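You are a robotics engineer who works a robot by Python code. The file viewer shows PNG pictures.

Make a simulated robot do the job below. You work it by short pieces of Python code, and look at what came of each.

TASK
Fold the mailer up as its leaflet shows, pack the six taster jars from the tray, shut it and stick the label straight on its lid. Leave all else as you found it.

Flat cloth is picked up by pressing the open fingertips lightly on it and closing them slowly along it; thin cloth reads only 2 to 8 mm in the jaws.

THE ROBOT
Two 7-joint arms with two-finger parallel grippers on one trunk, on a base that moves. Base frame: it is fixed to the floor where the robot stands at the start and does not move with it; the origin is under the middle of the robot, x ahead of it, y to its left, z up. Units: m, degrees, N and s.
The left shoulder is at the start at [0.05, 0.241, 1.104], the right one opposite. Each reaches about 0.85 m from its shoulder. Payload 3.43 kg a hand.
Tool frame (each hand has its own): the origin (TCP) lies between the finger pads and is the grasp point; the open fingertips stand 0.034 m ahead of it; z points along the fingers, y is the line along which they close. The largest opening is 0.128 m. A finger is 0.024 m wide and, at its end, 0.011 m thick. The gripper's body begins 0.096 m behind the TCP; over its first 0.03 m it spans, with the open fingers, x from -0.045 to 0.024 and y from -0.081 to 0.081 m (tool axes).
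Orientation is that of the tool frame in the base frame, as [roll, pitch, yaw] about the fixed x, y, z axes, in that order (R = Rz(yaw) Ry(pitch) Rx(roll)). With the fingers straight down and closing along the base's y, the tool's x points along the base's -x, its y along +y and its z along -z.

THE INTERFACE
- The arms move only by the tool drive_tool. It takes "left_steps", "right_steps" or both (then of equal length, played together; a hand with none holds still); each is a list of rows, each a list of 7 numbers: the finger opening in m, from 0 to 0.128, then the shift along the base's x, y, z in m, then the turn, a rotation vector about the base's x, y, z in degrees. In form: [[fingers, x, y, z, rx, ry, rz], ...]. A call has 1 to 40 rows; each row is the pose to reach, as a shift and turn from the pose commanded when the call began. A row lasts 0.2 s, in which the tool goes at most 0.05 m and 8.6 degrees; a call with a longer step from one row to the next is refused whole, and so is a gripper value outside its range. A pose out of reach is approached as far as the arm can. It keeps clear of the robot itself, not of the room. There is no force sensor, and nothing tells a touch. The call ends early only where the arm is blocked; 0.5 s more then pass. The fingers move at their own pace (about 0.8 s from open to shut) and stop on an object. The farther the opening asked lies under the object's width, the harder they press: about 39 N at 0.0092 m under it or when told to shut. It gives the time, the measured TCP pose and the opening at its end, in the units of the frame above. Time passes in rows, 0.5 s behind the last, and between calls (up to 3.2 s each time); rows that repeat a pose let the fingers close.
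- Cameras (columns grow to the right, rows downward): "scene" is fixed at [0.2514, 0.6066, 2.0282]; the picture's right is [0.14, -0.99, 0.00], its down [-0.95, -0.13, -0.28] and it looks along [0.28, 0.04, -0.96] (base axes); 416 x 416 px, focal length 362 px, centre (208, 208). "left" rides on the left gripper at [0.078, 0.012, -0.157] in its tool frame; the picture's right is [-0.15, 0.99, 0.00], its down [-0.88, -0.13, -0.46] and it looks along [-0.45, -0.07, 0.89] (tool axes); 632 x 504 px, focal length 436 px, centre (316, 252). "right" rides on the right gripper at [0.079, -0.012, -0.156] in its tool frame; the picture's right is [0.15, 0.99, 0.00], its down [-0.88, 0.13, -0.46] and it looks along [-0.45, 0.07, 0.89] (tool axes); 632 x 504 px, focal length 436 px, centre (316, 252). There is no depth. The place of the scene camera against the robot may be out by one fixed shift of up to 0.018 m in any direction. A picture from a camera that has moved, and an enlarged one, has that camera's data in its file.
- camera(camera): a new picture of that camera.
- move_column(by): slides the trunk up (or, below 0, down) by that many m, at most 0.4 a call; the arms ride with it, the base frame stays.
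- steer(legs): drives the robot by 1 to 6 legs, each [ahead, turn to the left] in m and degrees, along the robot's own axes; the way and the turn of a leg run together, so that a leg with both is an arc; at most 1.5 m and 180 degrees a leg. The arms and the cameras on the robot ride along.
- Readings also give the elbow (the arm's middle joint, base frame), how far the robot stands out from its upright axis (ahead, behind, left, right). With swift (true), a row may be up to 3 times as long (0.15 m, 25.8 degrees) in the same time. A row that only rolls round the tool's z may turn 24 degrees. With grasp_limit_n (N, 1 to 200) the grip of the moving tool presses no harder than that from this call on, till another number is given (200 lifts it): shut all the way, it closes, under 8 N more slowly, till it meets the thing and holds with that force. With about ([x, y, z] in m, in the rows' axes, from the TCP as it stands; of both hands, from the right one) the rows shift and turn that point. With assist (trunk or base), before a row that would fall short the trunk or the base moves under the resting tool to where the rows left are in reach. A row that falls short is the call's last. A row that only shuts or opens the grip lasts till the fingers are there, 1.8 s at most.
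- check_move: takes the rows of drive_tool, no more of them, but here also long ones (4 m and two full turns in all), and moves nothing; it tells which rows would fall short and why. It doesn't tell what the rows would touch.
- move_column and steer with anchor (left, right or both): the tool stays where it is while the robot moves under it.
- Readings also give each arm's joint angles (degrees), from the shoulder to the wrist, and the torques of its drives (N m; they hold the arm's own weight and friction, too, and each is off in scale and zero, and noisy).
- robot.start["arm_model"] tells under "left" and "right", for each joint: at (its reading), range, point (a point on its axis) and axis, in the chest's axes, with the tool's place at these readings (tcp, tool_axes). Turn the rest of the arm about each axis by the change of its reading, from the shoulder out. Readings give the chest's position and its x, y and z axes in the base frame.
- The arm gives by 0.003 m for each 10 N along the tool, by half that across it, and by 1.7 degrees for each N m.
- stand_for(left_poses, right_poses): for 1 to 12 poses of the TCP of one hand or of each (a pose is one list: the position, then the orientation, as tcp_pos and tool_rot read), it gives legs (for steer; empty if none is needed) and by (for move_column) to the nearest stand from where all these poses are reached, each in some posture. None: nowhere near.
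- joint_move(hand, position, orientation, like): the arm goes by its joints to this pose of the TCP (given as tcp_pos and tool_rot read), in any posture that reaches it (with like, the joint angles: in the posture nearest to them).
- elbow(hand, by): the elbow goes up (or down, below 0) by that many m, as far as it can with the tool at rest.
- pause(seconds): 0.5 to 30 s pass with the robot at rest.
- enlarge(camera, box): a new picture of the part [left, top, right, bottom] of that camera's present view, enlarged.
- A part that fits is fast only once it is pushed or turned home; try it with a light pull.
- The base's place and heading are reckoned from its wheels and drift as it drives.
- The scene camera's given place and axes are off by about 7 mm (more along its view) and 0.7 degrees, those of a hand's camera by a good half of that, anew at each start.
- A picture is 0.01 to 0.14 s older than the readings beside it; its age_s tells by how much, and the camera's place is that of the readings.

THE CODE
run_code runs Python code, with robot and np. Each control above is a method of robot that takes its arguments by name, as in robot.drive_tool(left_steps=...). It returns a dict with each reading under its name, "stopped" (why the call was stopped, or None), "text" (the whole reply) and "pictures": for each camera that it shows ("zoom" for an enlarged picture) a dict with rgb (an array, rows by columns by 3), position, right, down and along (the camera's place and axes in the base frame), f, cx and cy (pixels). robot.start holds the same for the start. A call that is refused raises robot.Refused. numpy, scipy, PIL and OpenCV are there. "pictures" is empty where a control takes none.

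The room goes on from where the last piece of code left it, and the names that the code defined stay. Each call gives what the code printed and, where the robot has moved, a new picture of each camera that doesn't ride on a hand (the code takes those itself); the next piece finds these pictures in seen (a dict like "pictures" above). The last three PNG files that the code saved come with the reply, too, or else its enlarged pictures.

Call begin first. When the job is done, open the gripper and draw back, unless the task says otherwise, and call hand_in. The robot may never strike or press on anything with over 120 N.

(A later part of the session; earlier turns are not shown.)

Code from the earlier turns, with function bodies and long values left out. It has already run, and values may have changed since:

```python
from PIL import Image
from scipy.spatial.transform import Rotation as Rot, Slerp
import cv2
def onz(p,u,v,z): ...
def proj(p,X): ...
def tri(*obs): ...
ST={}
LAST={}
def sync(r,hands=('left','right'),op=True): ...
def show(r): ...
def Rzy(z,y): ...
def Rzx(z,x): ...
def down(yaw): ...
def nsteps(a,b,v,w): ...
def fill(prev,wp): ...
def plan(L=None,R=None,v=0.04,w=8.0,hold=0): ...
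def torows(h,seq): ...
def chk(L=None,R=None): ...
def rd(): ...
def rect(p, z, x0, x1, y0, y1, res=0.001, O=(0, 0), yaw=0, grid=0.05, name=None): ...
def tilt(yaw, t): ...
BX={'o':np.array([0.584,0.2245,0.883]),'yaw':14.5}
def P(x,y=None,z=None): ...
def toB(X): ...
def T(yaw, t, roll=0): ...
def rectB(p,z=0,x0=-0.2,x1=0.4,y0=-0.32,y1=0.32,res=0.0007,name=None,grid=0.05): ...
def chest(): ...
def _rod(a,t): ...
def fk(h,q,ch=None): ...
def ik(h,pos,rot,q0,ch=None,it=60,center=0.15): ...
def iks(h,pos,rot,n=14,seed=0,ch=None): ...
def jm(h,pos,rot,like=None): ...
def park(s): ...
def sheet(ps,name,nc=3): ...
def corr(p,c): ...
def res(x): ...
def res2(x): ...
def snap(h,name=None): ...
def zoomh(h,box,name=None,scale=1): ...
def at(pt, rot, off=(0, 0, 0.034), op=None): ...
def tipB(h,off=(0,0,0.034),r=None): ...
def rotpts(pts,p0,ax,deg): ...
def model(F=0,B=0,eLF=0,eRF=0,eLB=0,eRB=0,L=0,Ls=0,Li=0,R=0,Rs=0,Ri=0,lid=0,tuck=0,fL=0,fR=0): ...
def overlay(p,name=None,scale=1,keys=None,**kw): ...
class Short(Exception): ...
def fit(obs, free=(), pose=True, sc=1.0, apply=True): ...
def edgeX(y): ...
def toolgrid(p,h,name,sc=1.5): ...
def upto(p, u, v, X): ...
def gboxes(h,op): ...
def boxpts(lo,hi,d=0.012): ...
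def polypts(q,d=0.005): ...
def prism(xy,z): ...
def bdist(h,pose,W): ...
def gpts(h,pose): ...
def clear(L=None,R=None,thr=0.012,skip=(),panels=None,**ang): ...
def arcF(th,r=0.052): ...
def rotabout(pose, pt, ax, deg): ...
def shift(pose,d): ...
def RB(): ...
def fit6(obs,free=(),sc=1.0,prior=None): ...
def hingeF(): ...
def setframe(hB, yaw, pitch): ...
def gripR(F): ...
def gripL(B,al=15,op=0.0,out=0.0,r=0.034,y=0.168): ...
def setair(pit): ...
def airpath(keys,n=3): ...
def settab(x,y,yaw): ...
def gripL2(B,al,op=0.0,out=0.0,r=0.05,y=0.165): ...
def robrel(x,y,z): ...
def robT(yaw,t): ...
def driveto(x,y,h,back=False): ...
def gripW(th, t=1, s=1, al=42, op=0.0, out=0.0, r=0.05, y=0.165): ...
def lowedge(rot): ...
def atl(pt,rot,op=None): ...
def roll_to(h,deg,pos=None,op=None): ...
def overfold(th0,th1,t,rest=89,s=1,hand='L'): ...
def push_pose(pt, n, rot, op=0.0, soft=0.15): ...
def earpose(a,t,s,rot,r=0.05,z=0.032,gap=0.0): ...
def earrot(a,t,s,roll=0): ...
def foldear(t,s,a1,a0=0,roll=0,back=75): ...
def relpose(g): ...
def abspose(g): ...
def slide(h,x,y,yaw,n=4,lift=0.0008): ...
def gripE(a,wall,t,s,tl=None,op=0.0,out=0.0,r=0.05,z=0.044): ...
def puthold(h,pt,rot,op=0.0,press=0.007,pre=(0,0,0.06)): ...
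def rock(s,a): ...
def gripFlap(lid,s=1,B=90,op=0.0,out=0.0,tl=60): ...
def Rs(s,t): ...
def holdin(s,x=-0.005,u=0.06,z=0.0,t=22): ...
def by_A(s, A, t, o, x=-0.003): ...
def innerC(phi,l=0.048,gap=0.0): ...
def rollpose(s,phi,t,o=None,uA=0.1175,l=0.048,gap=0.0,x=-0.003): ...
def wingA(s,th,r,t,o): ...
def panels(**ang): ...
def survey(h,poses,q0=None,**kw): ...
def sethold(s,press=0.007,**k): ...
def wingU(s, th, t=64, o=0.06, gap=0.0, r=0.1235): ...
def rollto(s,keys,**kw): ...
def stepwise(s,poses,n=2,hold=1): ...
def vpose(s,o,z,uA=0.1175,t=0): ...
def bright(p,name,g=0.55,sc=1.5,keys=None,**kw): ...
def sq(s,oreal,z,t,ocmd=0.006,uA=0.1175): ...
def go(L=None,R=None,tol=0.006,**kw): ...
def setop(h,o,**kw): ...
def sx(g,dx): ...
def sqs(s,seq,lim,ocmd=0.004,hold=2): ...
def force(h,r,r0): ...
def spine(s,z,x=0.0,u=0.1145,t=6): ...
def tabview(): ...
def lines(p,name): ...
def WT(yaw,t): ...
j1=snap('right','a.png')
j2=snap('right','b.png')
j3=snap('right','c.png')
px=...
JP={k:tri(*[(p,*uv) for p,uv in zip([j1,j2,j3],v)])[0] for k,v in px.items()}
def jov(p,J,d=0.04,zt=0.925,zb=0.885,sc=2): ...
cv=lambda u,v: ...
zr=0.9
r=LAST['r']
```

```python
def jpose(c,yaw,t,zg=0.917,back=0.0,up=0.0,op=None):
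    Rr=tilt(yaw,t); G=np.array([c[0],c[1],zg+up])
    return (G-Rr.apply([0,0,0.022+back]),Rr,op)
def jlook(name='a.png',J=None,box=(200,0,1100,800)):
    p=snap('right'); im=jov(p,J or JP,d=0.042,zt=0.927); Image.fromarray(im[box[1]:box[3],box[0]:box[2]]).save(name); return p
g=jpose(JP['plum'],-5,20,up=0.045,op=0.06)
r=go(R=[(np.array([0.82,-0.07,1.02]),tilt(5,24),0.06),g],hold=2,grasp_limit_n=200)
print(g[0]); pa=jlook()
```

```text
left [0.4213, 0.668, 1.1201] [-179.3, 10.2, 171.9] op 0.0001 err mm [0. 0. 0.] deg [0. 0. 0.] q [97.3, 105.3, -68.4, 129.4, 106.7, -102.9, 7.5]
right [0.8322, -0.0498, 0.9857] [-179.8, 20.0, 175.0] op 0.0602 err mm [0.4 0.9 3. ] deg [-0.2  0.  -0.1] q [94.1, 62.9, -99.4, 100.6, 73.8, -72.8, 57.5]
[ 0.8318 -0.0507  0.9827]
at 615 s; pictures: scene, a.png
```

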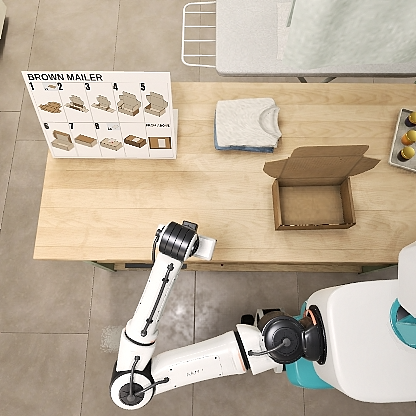

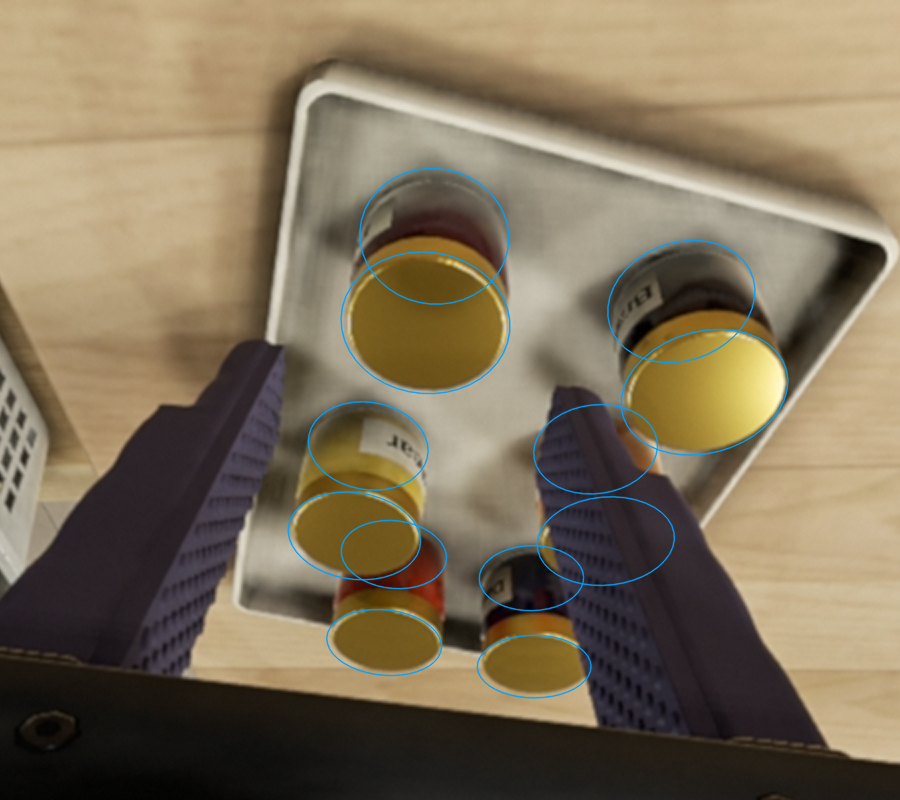

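```python
HELD={}
def Gpt(r): 
    p,Rr=np.array(r['right_tcp_pos']),Rot.from_euler('xyz',r['right_tool_rot'],degrees=True); return p+Rr.apply([0,0,0.022])
def grab(k,yaw,t,zg=0.912,op=0.058):
    r=go(R=[jpose(JP[k],yaw,t,zg,up=0.02,op=op),jpose(JP[k],yaw,t,zg,op=op)],v=0.015,hold=1,quiet=True)
    print('G',Gpt(r),r['right_opening'])
    r=go(R=[(None,None,0.0)],hold=4,quiet=True,grasp_limit_n=20)
    print('shut',Gpt(r),r['right_opening']); HELD.update(k=k,zg=Gpt(r)[2],d=r['right_opening'],t=t)
    r=go(R=[jpose(JP[k],yaw,t,zg,up=0.06,op=0.0)],v=0.025,hold=1,quiet=True)
    print('up',Gpt(r),r['right_opening'])
grab('plum',-5,20)
pa=jlook()
```

```text
G [ 0.8389 -0.0526  0.9158] 0.0584
shut [ 0.8389 -0.0527  0.9157] 0.0409
up [ 0.839  -0.0524  0.9743] 0.0409
at 620 s; pictures: scene, a.png
```

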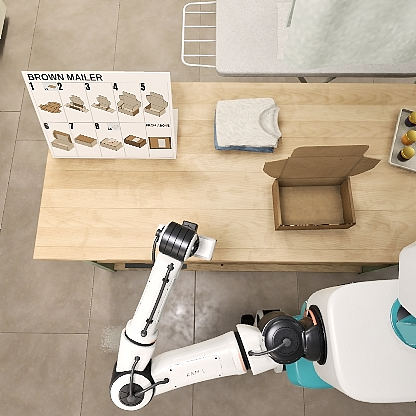

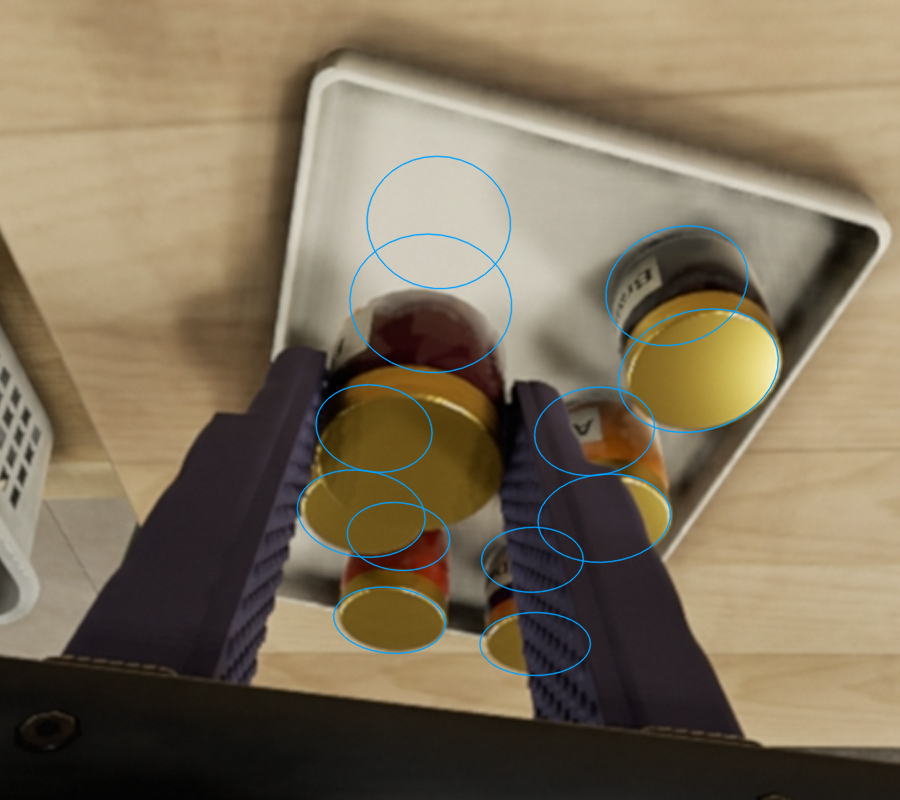

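```python
def bpose(X,Y,t,zg,op=None,yaw=0):
    c=P([X,Y,0]); return jpose(c,BX['yaw']+yaw,t,zg,op=op)
survey('right',[(bpose(X,Y,20,0.916,0.048),{},('base',)) for X in(0.046,-0.004) for Y in(0.058,0,-0.058)])
VIA=(np.array([0.66,0.06,1.04]),tilt(5,20),None)
r=go(R=[VIA,bpose(-0.04,0,20,1.04)],v=0.035,hold=2)
pb=snap('right'); overlay(pb,'a.png',2);
```

```text
{} ['r.F+-eLB 12', 'r.F+-Li 8'] [85, -4, -98, 85, 66, -83, 95] 0.0
{} [] [87, 6, -100, 97, 65, -82, 96] 0.0
{} ['r.F--eRB 11', 'r.F--Ri 8'] [87, 17, -100, 106, 64, -81, 95] 0.0
{} ['r.F+-eLF 12', 'r.F+-Li 8'] [87, -5, -100, 94, 66, -85, 104] 0.0
{} [] [89, 5, -102, 106, 66, -84, 106] 0.0
{} ['r.F--eRF 12', 'r.F--Ri 8'] [89, 16, -103, 115, 63, -83, 105] 0.0
left [0.4216, 0.6675, 1.1203] [-179.4, 10.2, 171.9] op 0.0001 err mm [ 0.3 -0.5  0.2] deg [ 0.1 -0.   0. ] q [97.4, 105.3, -68.4, 129.4, 106.7, -102.9, 7.6]
right [0.5891, 0.316, 1.0643] [-179.7, 19.7, -170.1] op 0.0409 err mm [ 0.9 -0.7  3.6] deg [-0.3  0.2 -0.2] q [103.3, 5.0, -90.0, 111.3, 84.0, -92.6, 107.8]
at 623 s; pictures: scene, a.png
```

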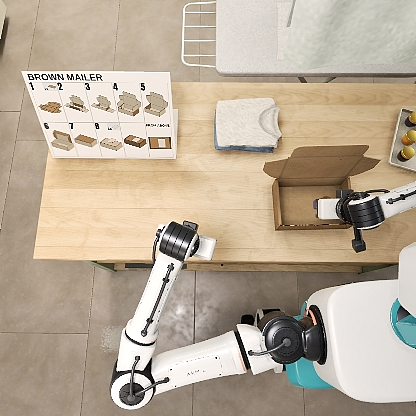

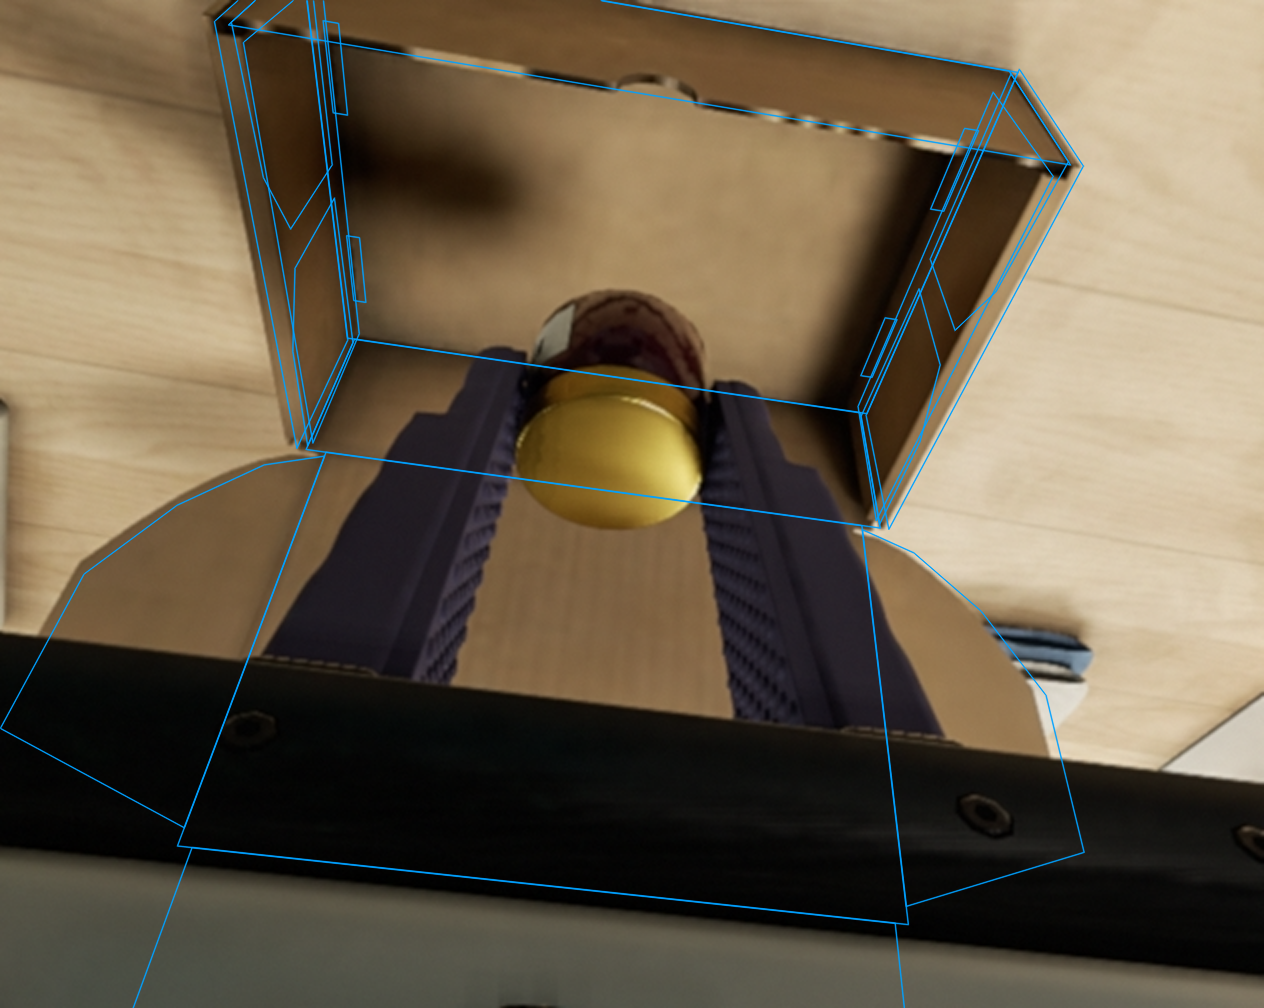

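```python
fit([(pb,('R',3),(207,15)),(pb,('R',2),(287,443)),(pb,('L',3),(1079,165)),(pb,('L',2),(885,527))],sc=2)
def place(X,Y,dz=-0.0015,side=0.0):
    t=HELD['t']; zt=HELD['zg']+dz
    r=go(R=[bpose(X-0.004,Y,t,1.005),bpose(X,Y,t,zt+0.012)],v=0.025,hold=1,quiet=True)
    e=Gpt(r)-np.r_[P([X,Y,0])[:2],zt+0.012]; print('err',(e*1000).round(1),r['right_opening'])
    g=bpose(X,Y,t,zt); r=go(R=[(g[0]-e,g[1],None)],v=0.006,hold=1,quiet=True); print('down',toB(Gpt(r)),zt)
    o=setop('right',HELD['d']+0.007,grasp_limit_n=200); print('open',o)
    p0=ST['right'][0]
    r=go(R=[(p0+[0,0,0.03],None,None),(p0+RB().apply([-0.015,0,0.10]),None,None)],v=0.025,hold=1,quiet=True)
place(0.046,0.058)
pb=snap('right'); overlay(pb,'a.png',2);
```

```text
pose [0.6344 0.3229 0.884 ] 9.66 shift mm [-0.6 -2.1] -0.34 {} res px [0.7 1.5 0.4 1.1]
err [ 1.4 -0.8  4.4] 0.0409
down [0.0462 0.0591 0.0315] 0.9142011275122214
open 0.0483
left [0.4214, 0.6681, 1.1201] [-179.3, 10.2, 171.9] op 0.0001 err mm [0.1 0.1 0. ] deg [0. 0. 0.] q [97.2, 105.5, -68.7, 129.5, 106.5, -102.5, 7.4]
right [0.6449, 0.3843, 1.0364] [179.9, 20.2, -170.4] op 0.0483 err mm [-1.5 -0.5  5.9] deg [ 0.1 -0.2 -0. ] q [98.5, -4.0, -93.9, 90.1, 78.4, -87.7, 96.5]
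Traceback (most recent call last):
  File "code124", line 10, in <module>
    place(0.046,0.058)
    ~~~~~^^^^^^^^^^^^^
  File "code124", line 9, in place
    r=go(R=[(p0+[0,0,0.03],None,None),(p0+RB().apply([-0.015,0,0.10]),None,None)],v=0.025,hold=1,quiet=True)
  File "code98", line 8, in go
    if np.linalg.norm(e)>tol: show(r);raise Short('pose error %s %s'%(h,e))
                                      ^^^^^^^^^^^^^^^^^^^^^^^^^^^^^^^^^^^^^
Short: pose error right [-0.0015 -0.0005  0.0059]
at 629 s; pictures: scene
```

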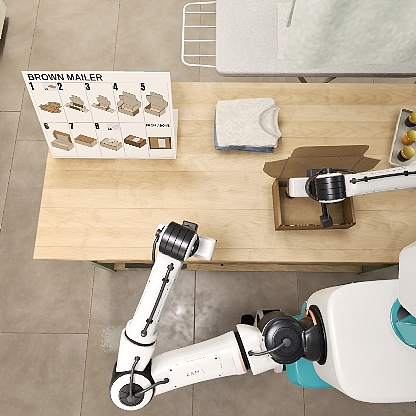

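```python
r=robot.pause(seconds=0.5); print(r['right_tcp_pos'],r['trunk travel left (down, up)'],r['chest position'])
pb=snap('right'); overlay(pb,'a.png',2);
```

```text
[0.645, 0.3842, 1.036] [-0.403, -0.002] [0.236, 0.2016, 1.2324]
at 630 s; pictures: scene, a.png
```

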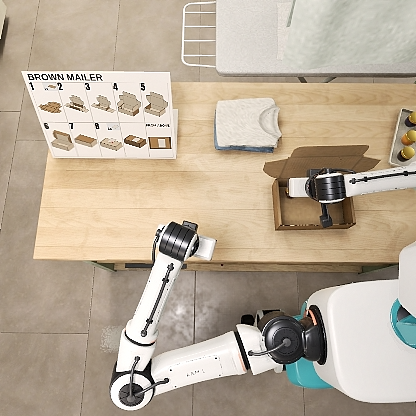

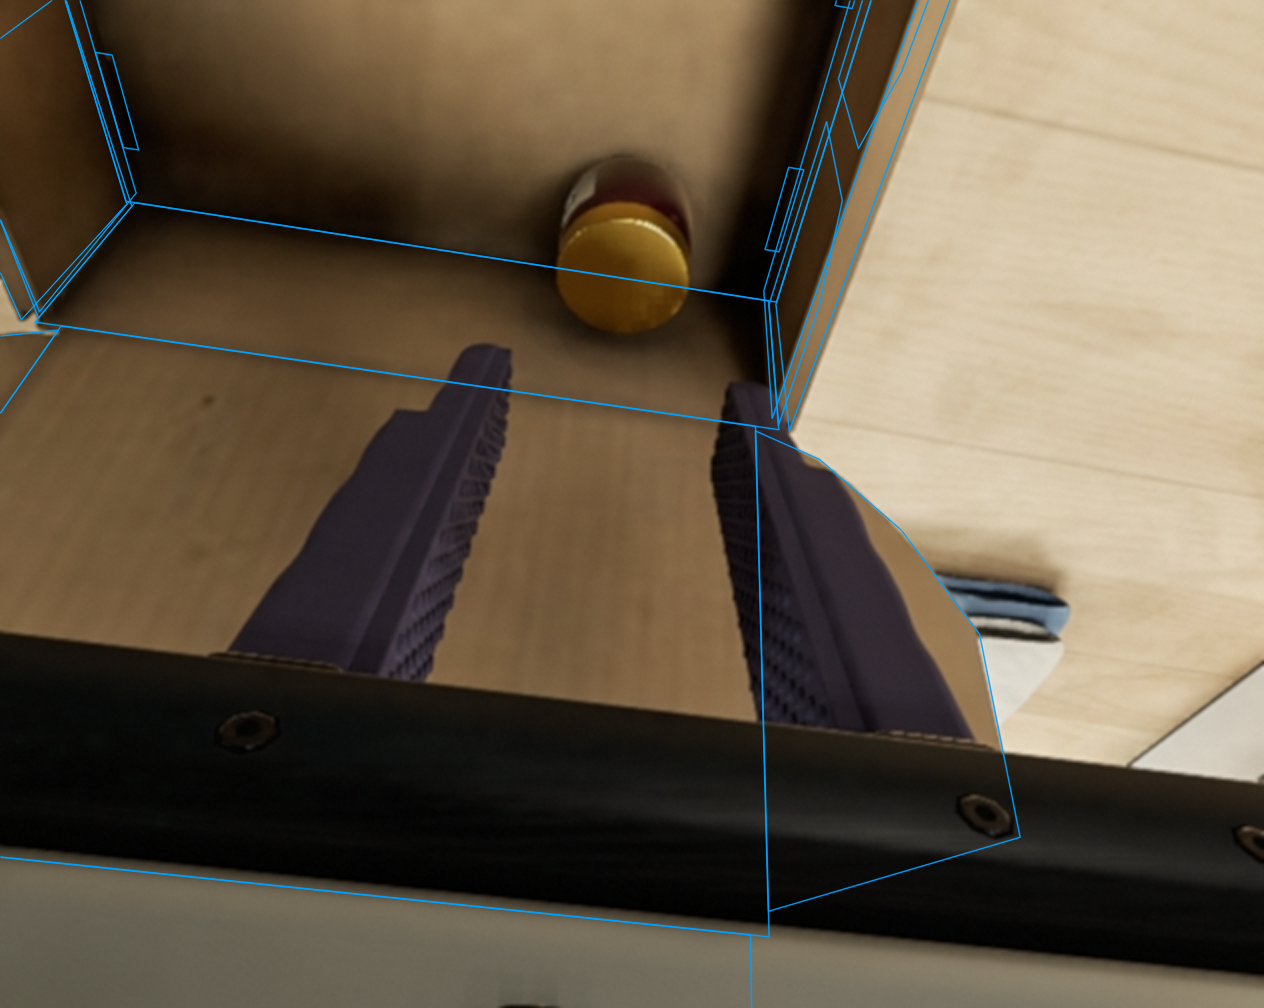

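```python
sync(r,('right',),op=False)
def totray(k,yaw,t,op=0.056):
    r=go(R=[bpose(-0.03,-0.03,20,1.03,op),(np.array([0.66,0.06,1.04]),tilt(5,20),op),jpose(JP[k],yaw,t,up=0.075,back=0.02,op=op),jpose(JP[k],yaw,t,up=0.04,op=op)],v=0.04,hold=2,quiet=True)
    print('err',(np.array(r['right_tcp_pos'])-ST['right'][0]).round(4),r['right_opening']); sync(r,('right',),op=False)
    return jlook()
JP.pop('plum'); pa=totray('bramble',-11,20)
```

```text
err [-0.0009  0.002  -0.0025] 0.0563
at 634 s; pictures: scene, a.png
```

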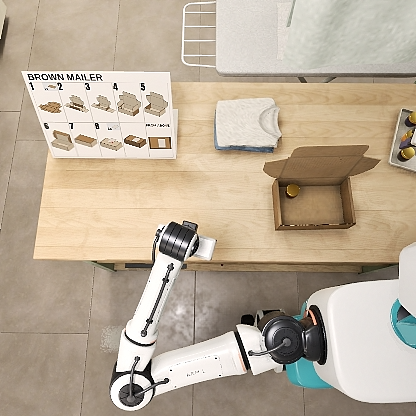

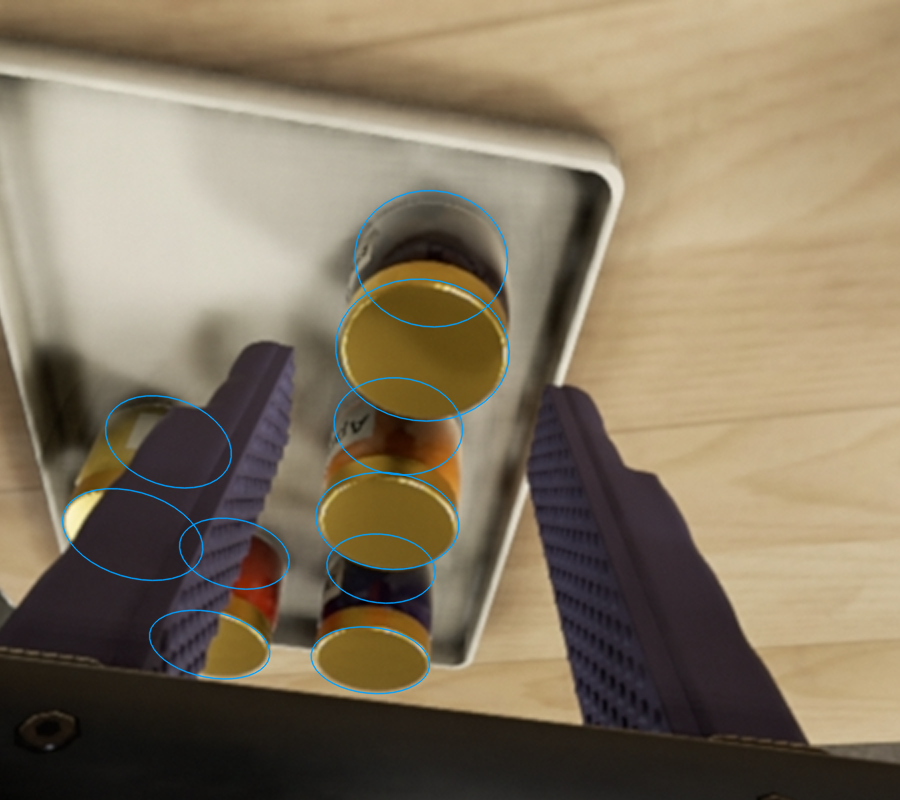

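```python
def place(X,Y,dz=-0.0008):
    t=HELD['t']; zt=HELD['zg']+dz
    r=go(R=[bpose(X-0.002,Y,t,1.005)],v=0.03,hold=1,quiet=True); sync(r,('right',),op=False)
    r=go(R=[bpose(X,Y,t,0.975)],v=0.02,hold=1,quiet=True); sync(r,('right',),op=False)
    print('above',toB(Gpt(r)))
    r=go(R=[bpose(X,Y,t,zt+0.008)],v=0.02,hold=1,quiet=True)
    e=Gpt(r)-np.r_[P([X,Y,0])[:2],zt+0.008]; print('err',(e*1000).round(1),r['right_opening'])
    if np.linalg.norm(e)>0.004: raise Short('contact?')
    g=bpose(X,Y,t,zt); r=go(R=[(g[0]-e,g[1],None)],v=0.005,hold=1,quiet=True); print('down',toB(Gpt(r)),zt)
    o=setop('right',HELD['d']+0.0065,grasp_limit_n=200); print('open',o)
    p0=ST['right'][0]
    r=go(R=[(p0+[0,0,0.03],None,None),(p0+RB().apply([-0.015,0,0.10]),None,None)],v=0.025,hold=1,quiet=True); sync(r,('right',),op=False)
def carry(t=20):
    r=go(R=[(np.array([0.72,0.03,1.03]),tilt(5,t),None),bpose(-0.035,-0.05,t,1.02)],v=0.035,quiet=True); print('carried',r['right_opening'])
    if r['right_opening']<0.035: raise Short('lost')
grab('bramble',-11,20,zg=0.917,op=0.053); JP.pop('bramble')
carry(); place(0.046,-0.001)
pb=snap('right'); overlay(pb,'a.png',2);
```

```text
G [0.856  0.0206 0.9166] 0.053
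shut [0.8552 0.0215 0.9185] 0.0412
up [0.8564 0.0217 0.9775] 0.0412
carried 0.0412
above [ 0.045  -0.0003  0.0922]
err [ 1.8  2.7 -1.2] 0.0412
down [ 0.0433 -0.0018  0.0333] 0.9176531534992898
open 0.0478
at 647 s; pictures: scene, a.png
```

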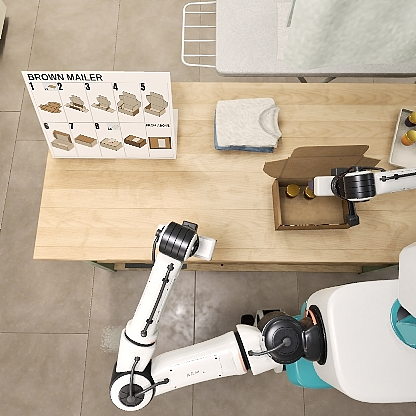

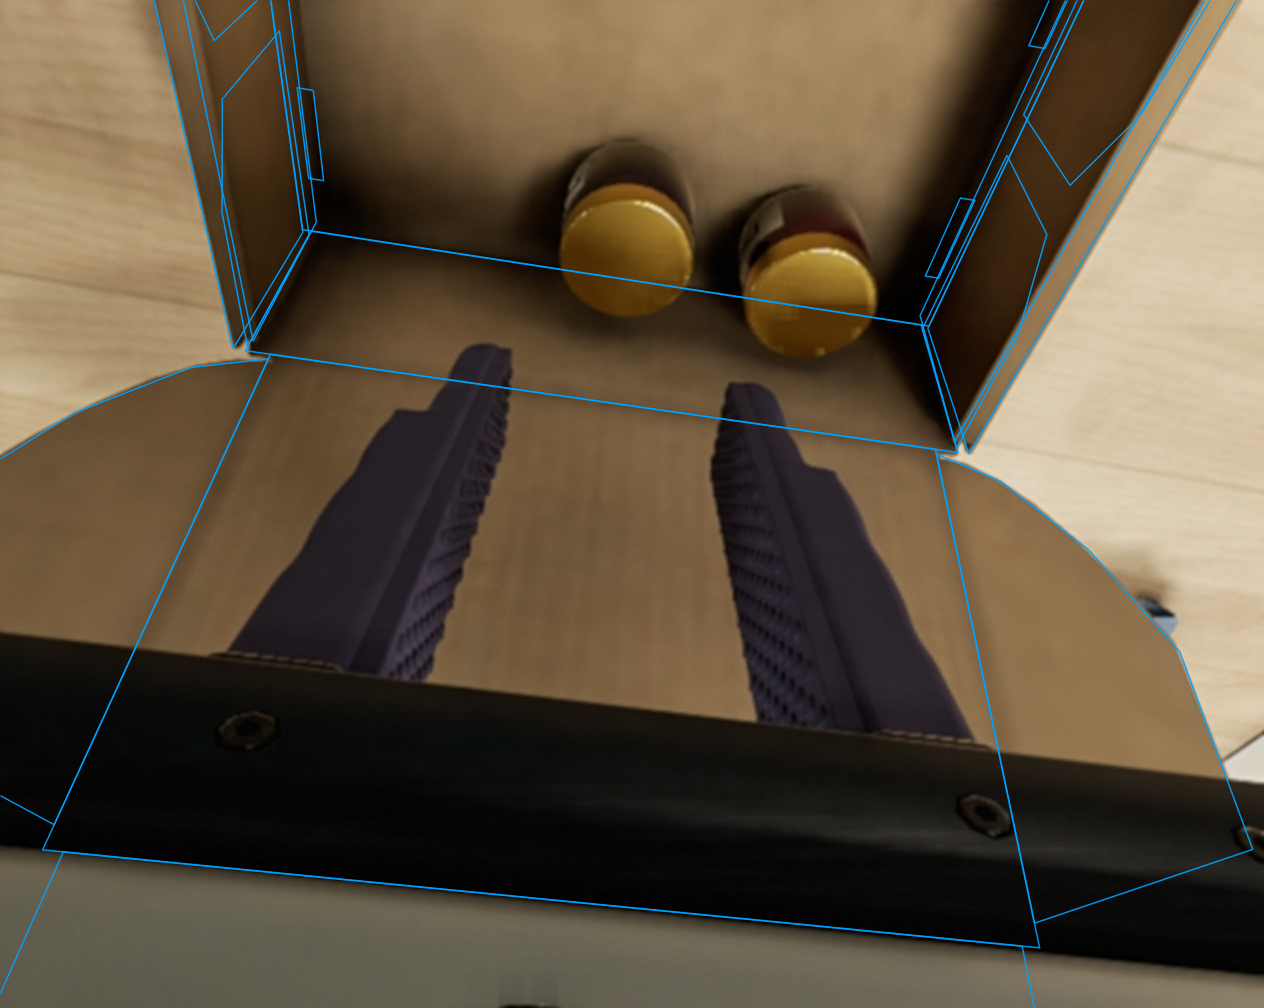

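```python
pa=totray('apricot',-11,20); Image.open('a.png').save('b.png')
grab('apricot',-11,20,zg=0.917,op=0.053); JP.pop('apricot')
carry(); place(0.046,-0.060)
pb=snap('right'); overlay(pb,'a.png',2);
```

```text
err [ 0.0026 -0.0018  0.0011] 0.0561
G [0.9129 0.0104 0.9142] 0.0529
shut [0.9145 0.0107 0.9153] 0.0408
up [0.9135 0.0118 0.9757] 0.0408
carried 0.0408
above [ 0.0448 -0.0588  0.0911]
err [-0.6  0.   2.1] 0.0408
down [ 0.0472 -0.0616  0.0306] 0.914500654609953
open 0.0469
at 666 s; pictures: scene, b.png, a.png
```

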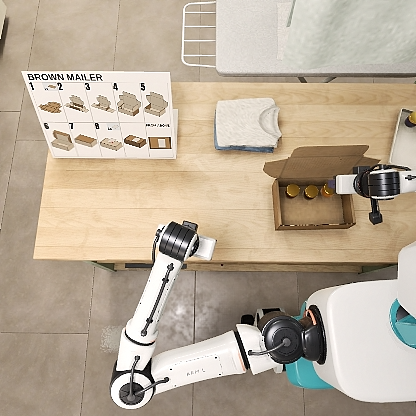

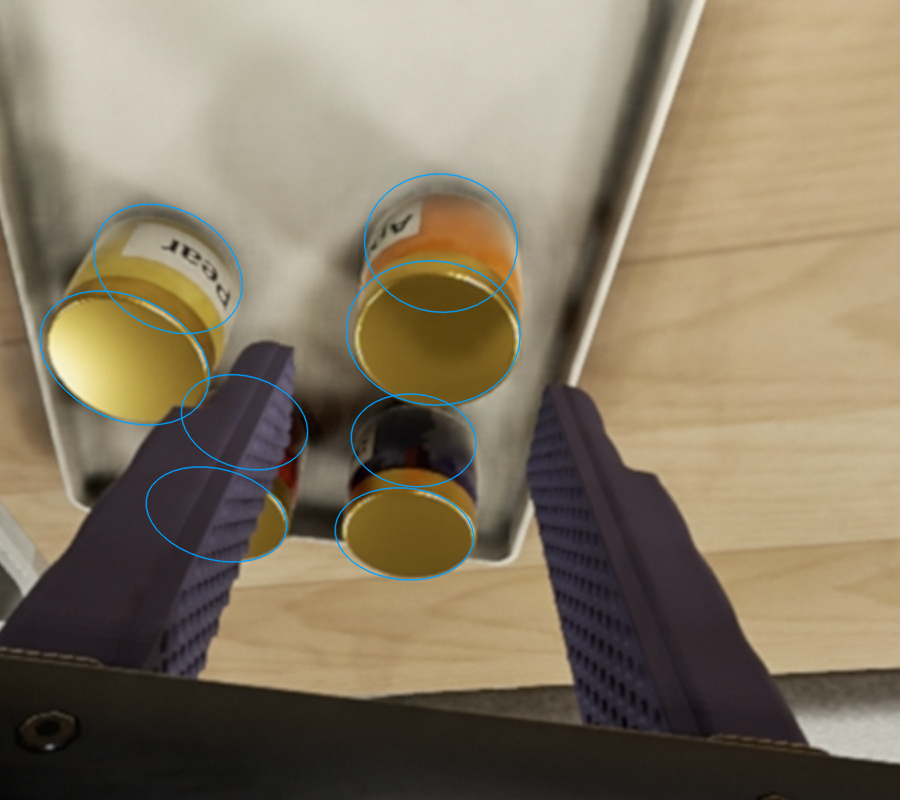

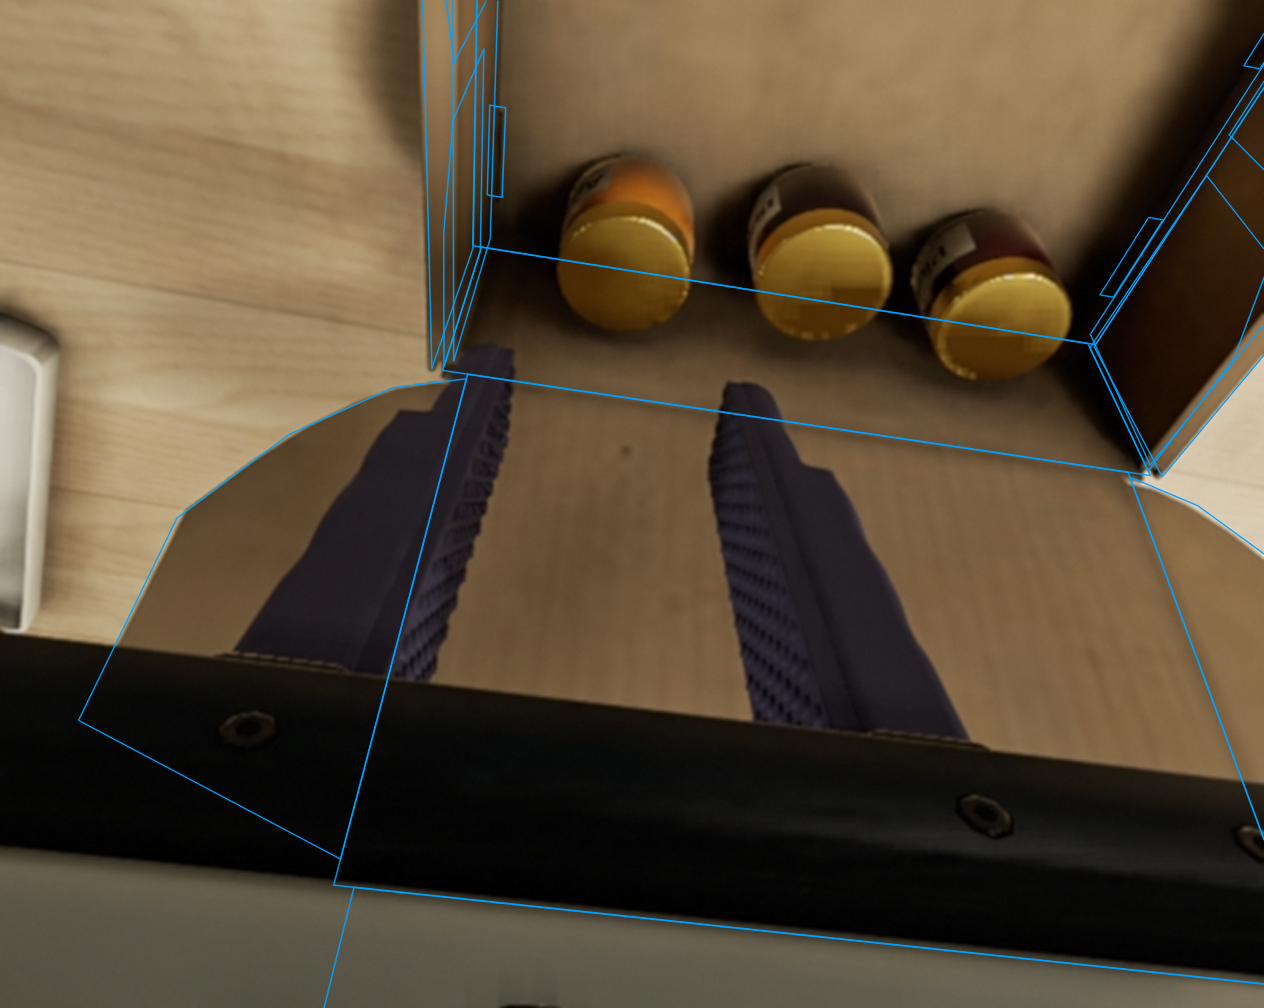

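```python
pa=totray('pear',-11,20); Image.open('a.png').save('b.png')
grab('pear',-11,20,zg=0.920,op=0.053); JP.pop('pear')
carry(); place(-0.005,0.058)
pb=snap('right'); overlay(pb,'a.png',2);
```

```text
err [-0.0023 -0.0013 -0.002 ] 0.0559
G [ 0.9226 -0.0697  0.9198] 0.0527
shut [ 0.9226 -0.0694  0.9196] 0.0409
up [ 0.925  -0.0709  0.9787] 0.0409
carried 0.0409
above [-0.0036  0.0576  0.0907]
err [ 0.7  0.1 -1.1] 0.0409
down [-0.0051  0.0582  0.0359] 0.9188007491906948
open 0.0469
at 685 s; pictures: scene, b.png, a.png
```

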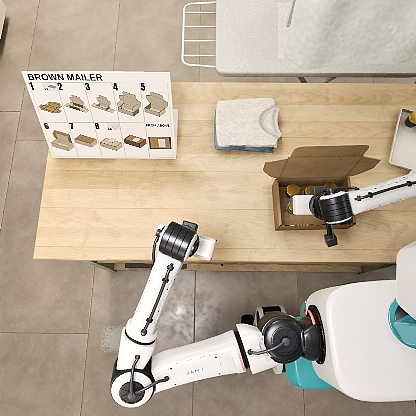

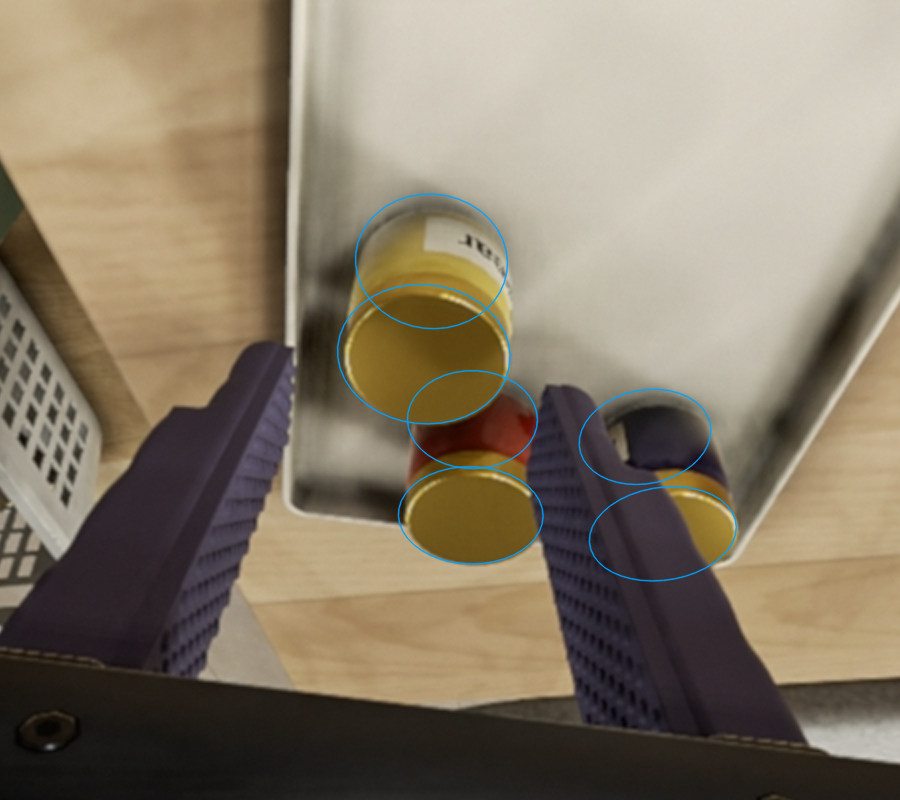

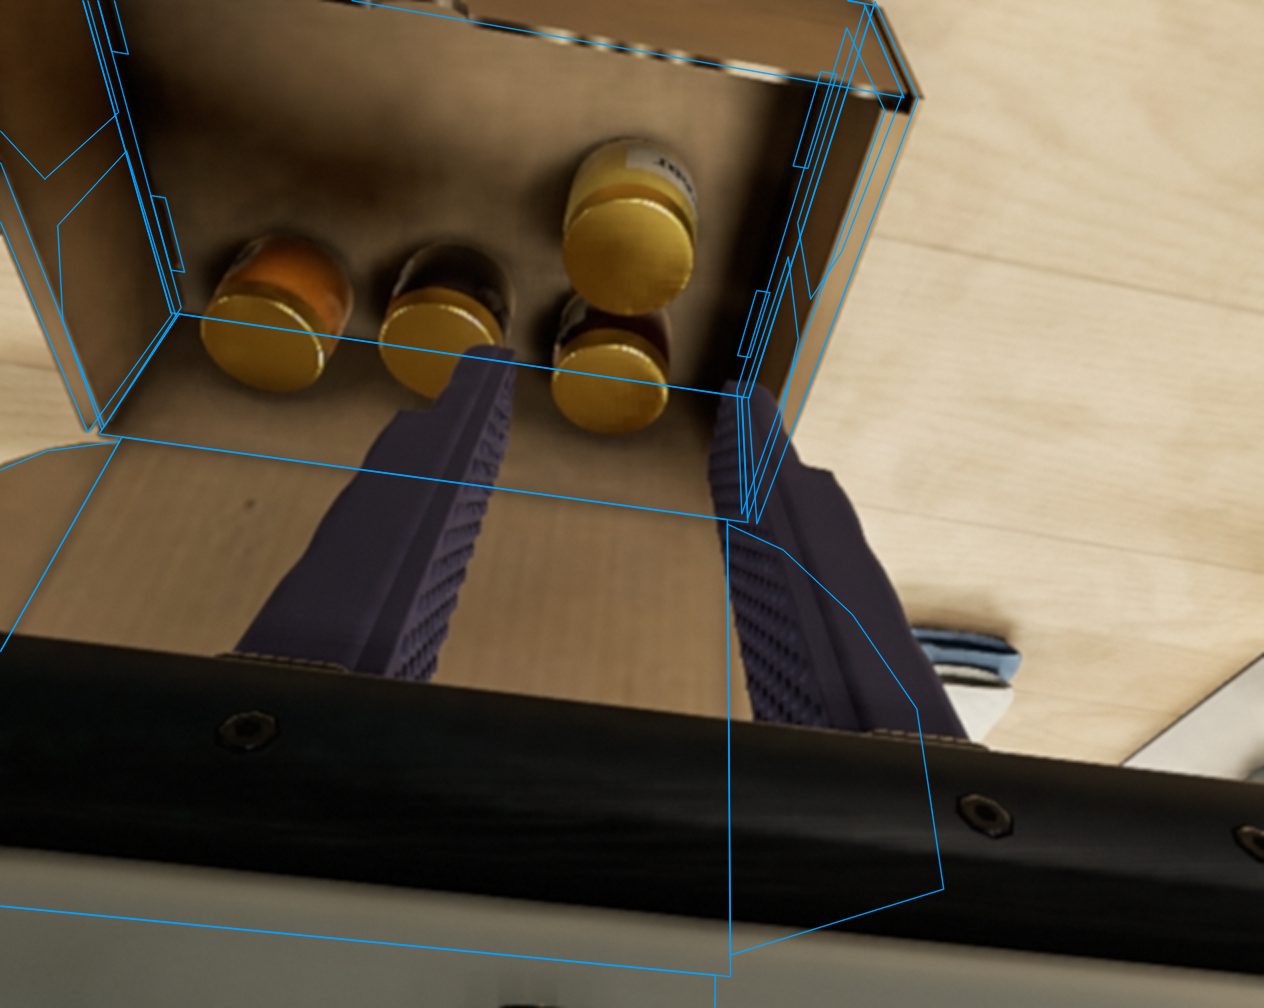

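```python
def jclear(g,c):
    W=np.vstack(list(gpts('right',g).values()));W=W[W[:,2]<0.932]
    return (np.hypot(W[:,0]-c[0],W[:,1]-c[1]).min()-0.0215)*1000
for yaw in(-60,-45,-30,20,30,40,50,60):
  for t in (20,):
    g=jpose(JP['red'],yaw,t,0.919,op=0.053)
    q,e,er,mg,el=ik('right',g[0],g[1],[94.1, 62.9, -99.4, 100.6, 73.8, -72.8, 57.5])
    print(yaw,t,round(jclear(g,JP['damson']),1),np.round(q),round(e,4))
g=jpose(JP['damson'],-11,20,0.919,op=0.053);print(ik('right',g[0],g[1],[94.1, 62.9, -99.4, 100.6, 73.8, -72.8, 57.5]))
```

```text
-60 20 8.9 [ 84.  18. -90.  21.  70. -79.  78.] 0.0
-45 20 -0.2 [ 84.  28. -91.  39.  71. -77.  71.] 0.0
-30 20 -5.0 [ 84.  34. -90.  48.  72. -73.  59.] 0.0
20 20 -4.1 [ 82.  42. -86.  50.  87. -65.  -1.] 0.0
30 20 0.2 [ 81.  41. -85.  45.  91. -66. -16.] 0.0
40 20 6.3 [ 81.  39. -83.  38.  95. -68. -32.] 0.0
50 20 12.3 [ 81.  35. -81.  28.  98. -72. -48.] 0.0
60 20 17.0 [ 83.  27. -78.  11.  99. -77. -68.] 0.0033
(array([ 83.4746,  31.4782, -89.2397,  48.5228,  74.0679, -69.2153,  42.8347]), np.float64(3.9218012999693727e-16), np.float64(2.0467190741758407e-14), 45.78465576309851, array([ 0.6291, -0.1125,  1.192 ]))
at 685 s; pictures: none, as the robot has not moved
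```

```python
pa=totray('red',45,20)
```

```text
err [-0.0001  0.0018  0.0012] 0.0565
at 689 s; pictures: scene, a.png
```

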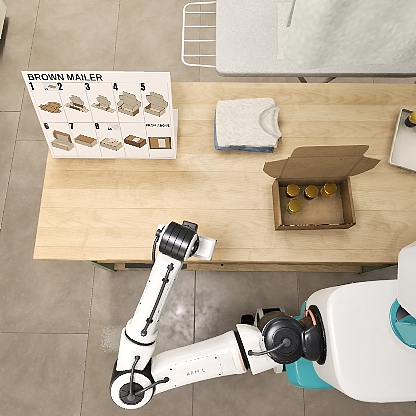

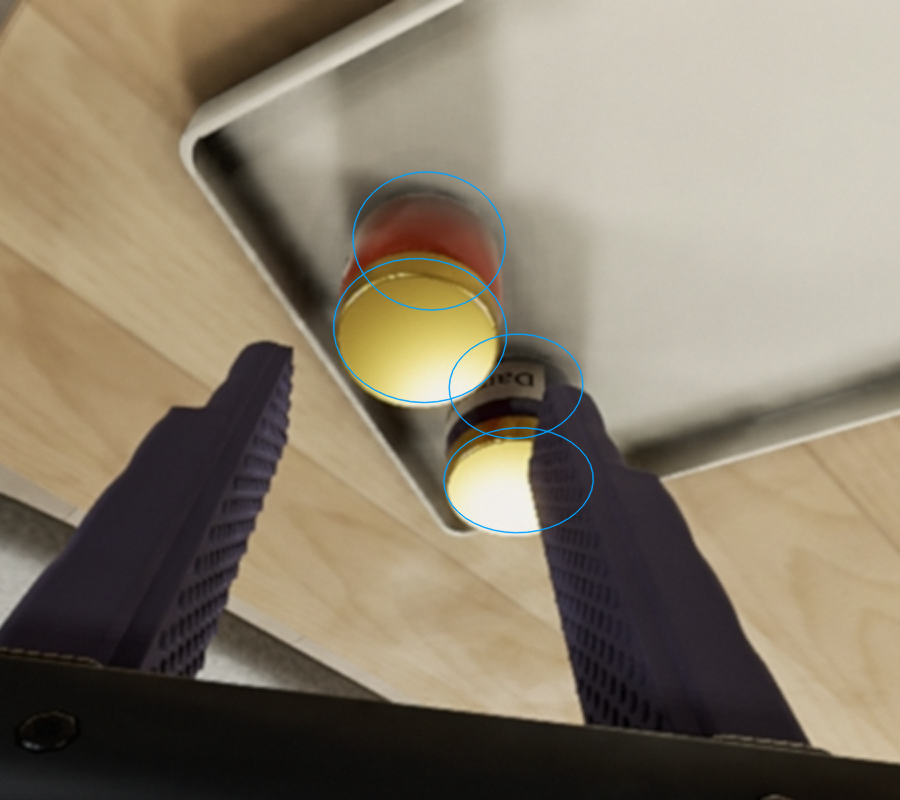

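```python
JP['red']=JP['red']+[0.001,0.001,0]
grab('red',45,20,zg=0.920,op=0.053); JP.pop('red')
pa=jlook('b.png')
carry(); place(-0.005,-0.001)
pb=snap('right'); overlay(pb,'a.png',2);
```

```text
G [ 0.9815 -0.0577  0.9193] 0.0536
shut [ 0.9802 -0.0591  0.9183] 0.0409
up [ 0.9797 -0.0595  0.9789] 0.0409
carried 0.0409
above [-0.006  -0.0001  0.0907]
err [ 2.8 -2.1 -0.4] 0.0409
down [-0.0079 -0.0013  0.0339] 0.9175399579209998
open 0.0468
at 704 s; pictures: scene, b.png, a.png
```

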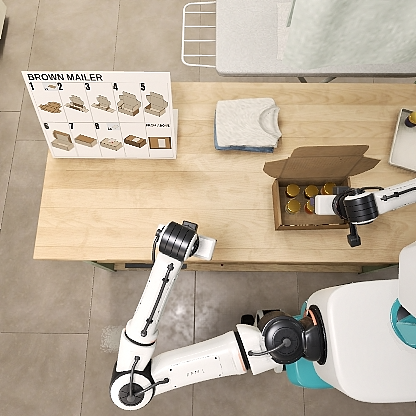

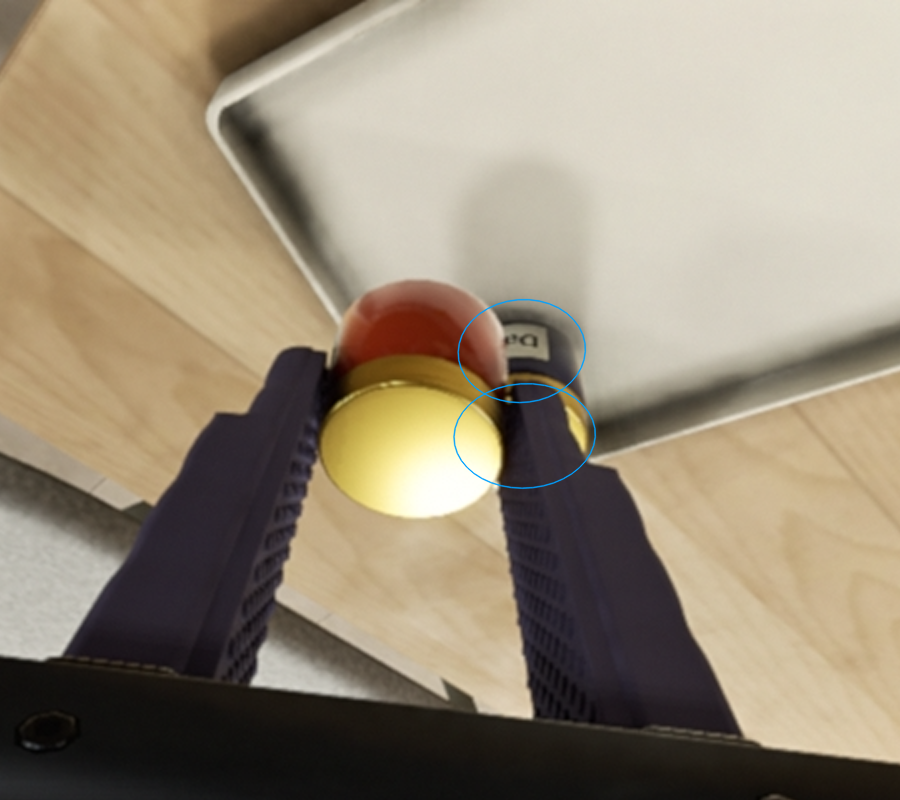

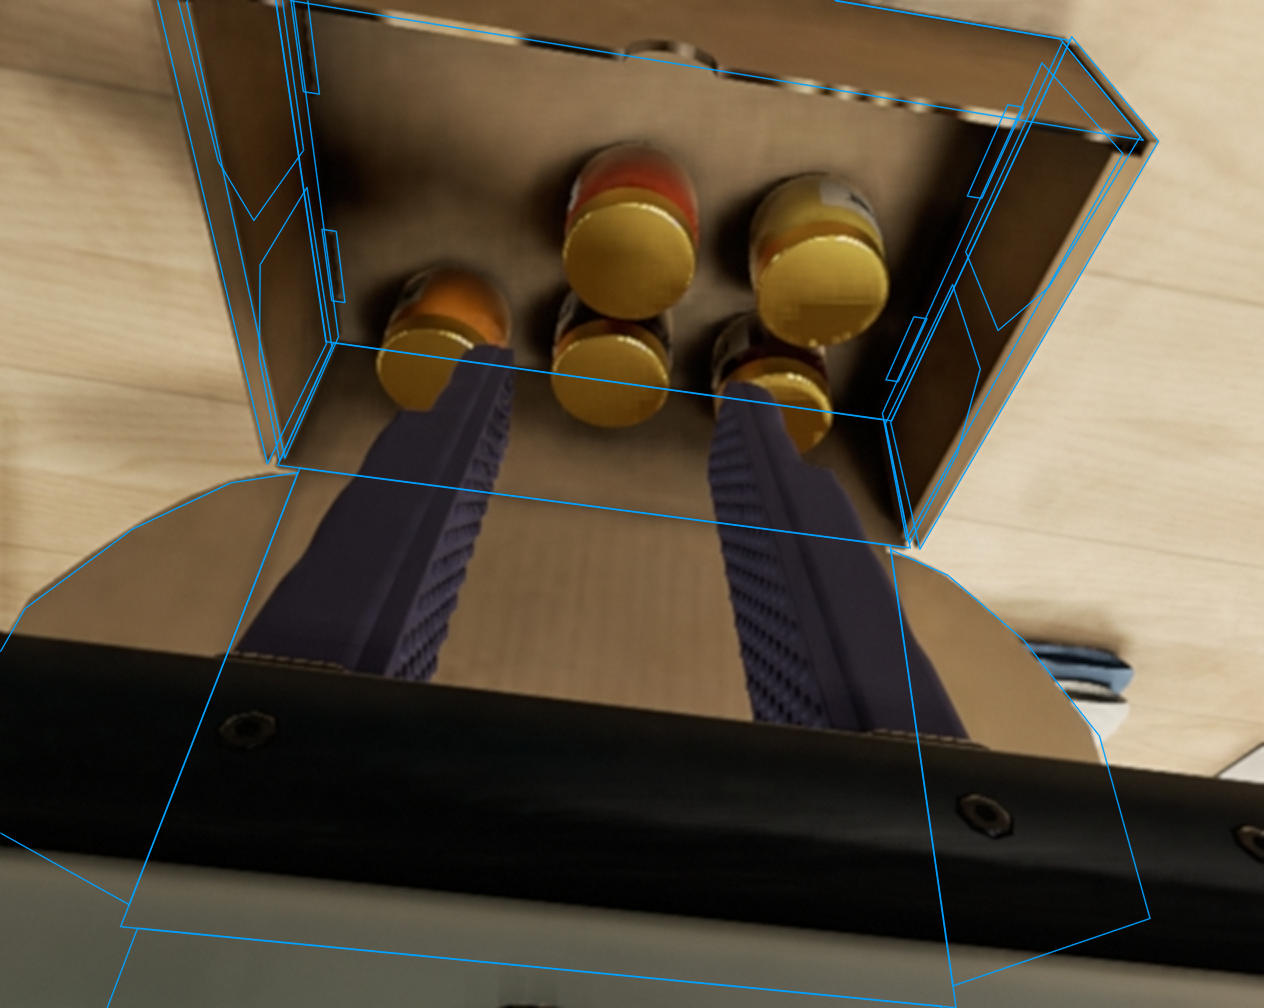

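```python
pa=totray('damson',-5,20); Image.open('a.png').save('b.png')
grab('damson',-5,20,zg=0.920,op=0.053); JP.pop('damson')
JP['x']=np.array([0.9,0,0.9]); pa=jlook('c.png')
carry(); place(-0.005,-0.060)
pb=snap('right'); overlay(pb,'a.png',2);
```

```text
err [-0.001  -0.0007 -0.0004] 0.0559
G [ 0.9849 -0.003   0.9219] 0.0529
shut [ 0.986  -0.0033  0.9215] 0.0411
up [ 0.9886 -0.004   0.9816] 0.0411
carried 0.0411
above [-0.004  -0.0613  0.0922]
err [-0.6  0.5  0.4] 0.0411
down [-0.0031 -0.059   0.0363] 0.9206531534992898
open 0.0479
at 724 s; pictures: scene, b.png, c.png, a.png
```

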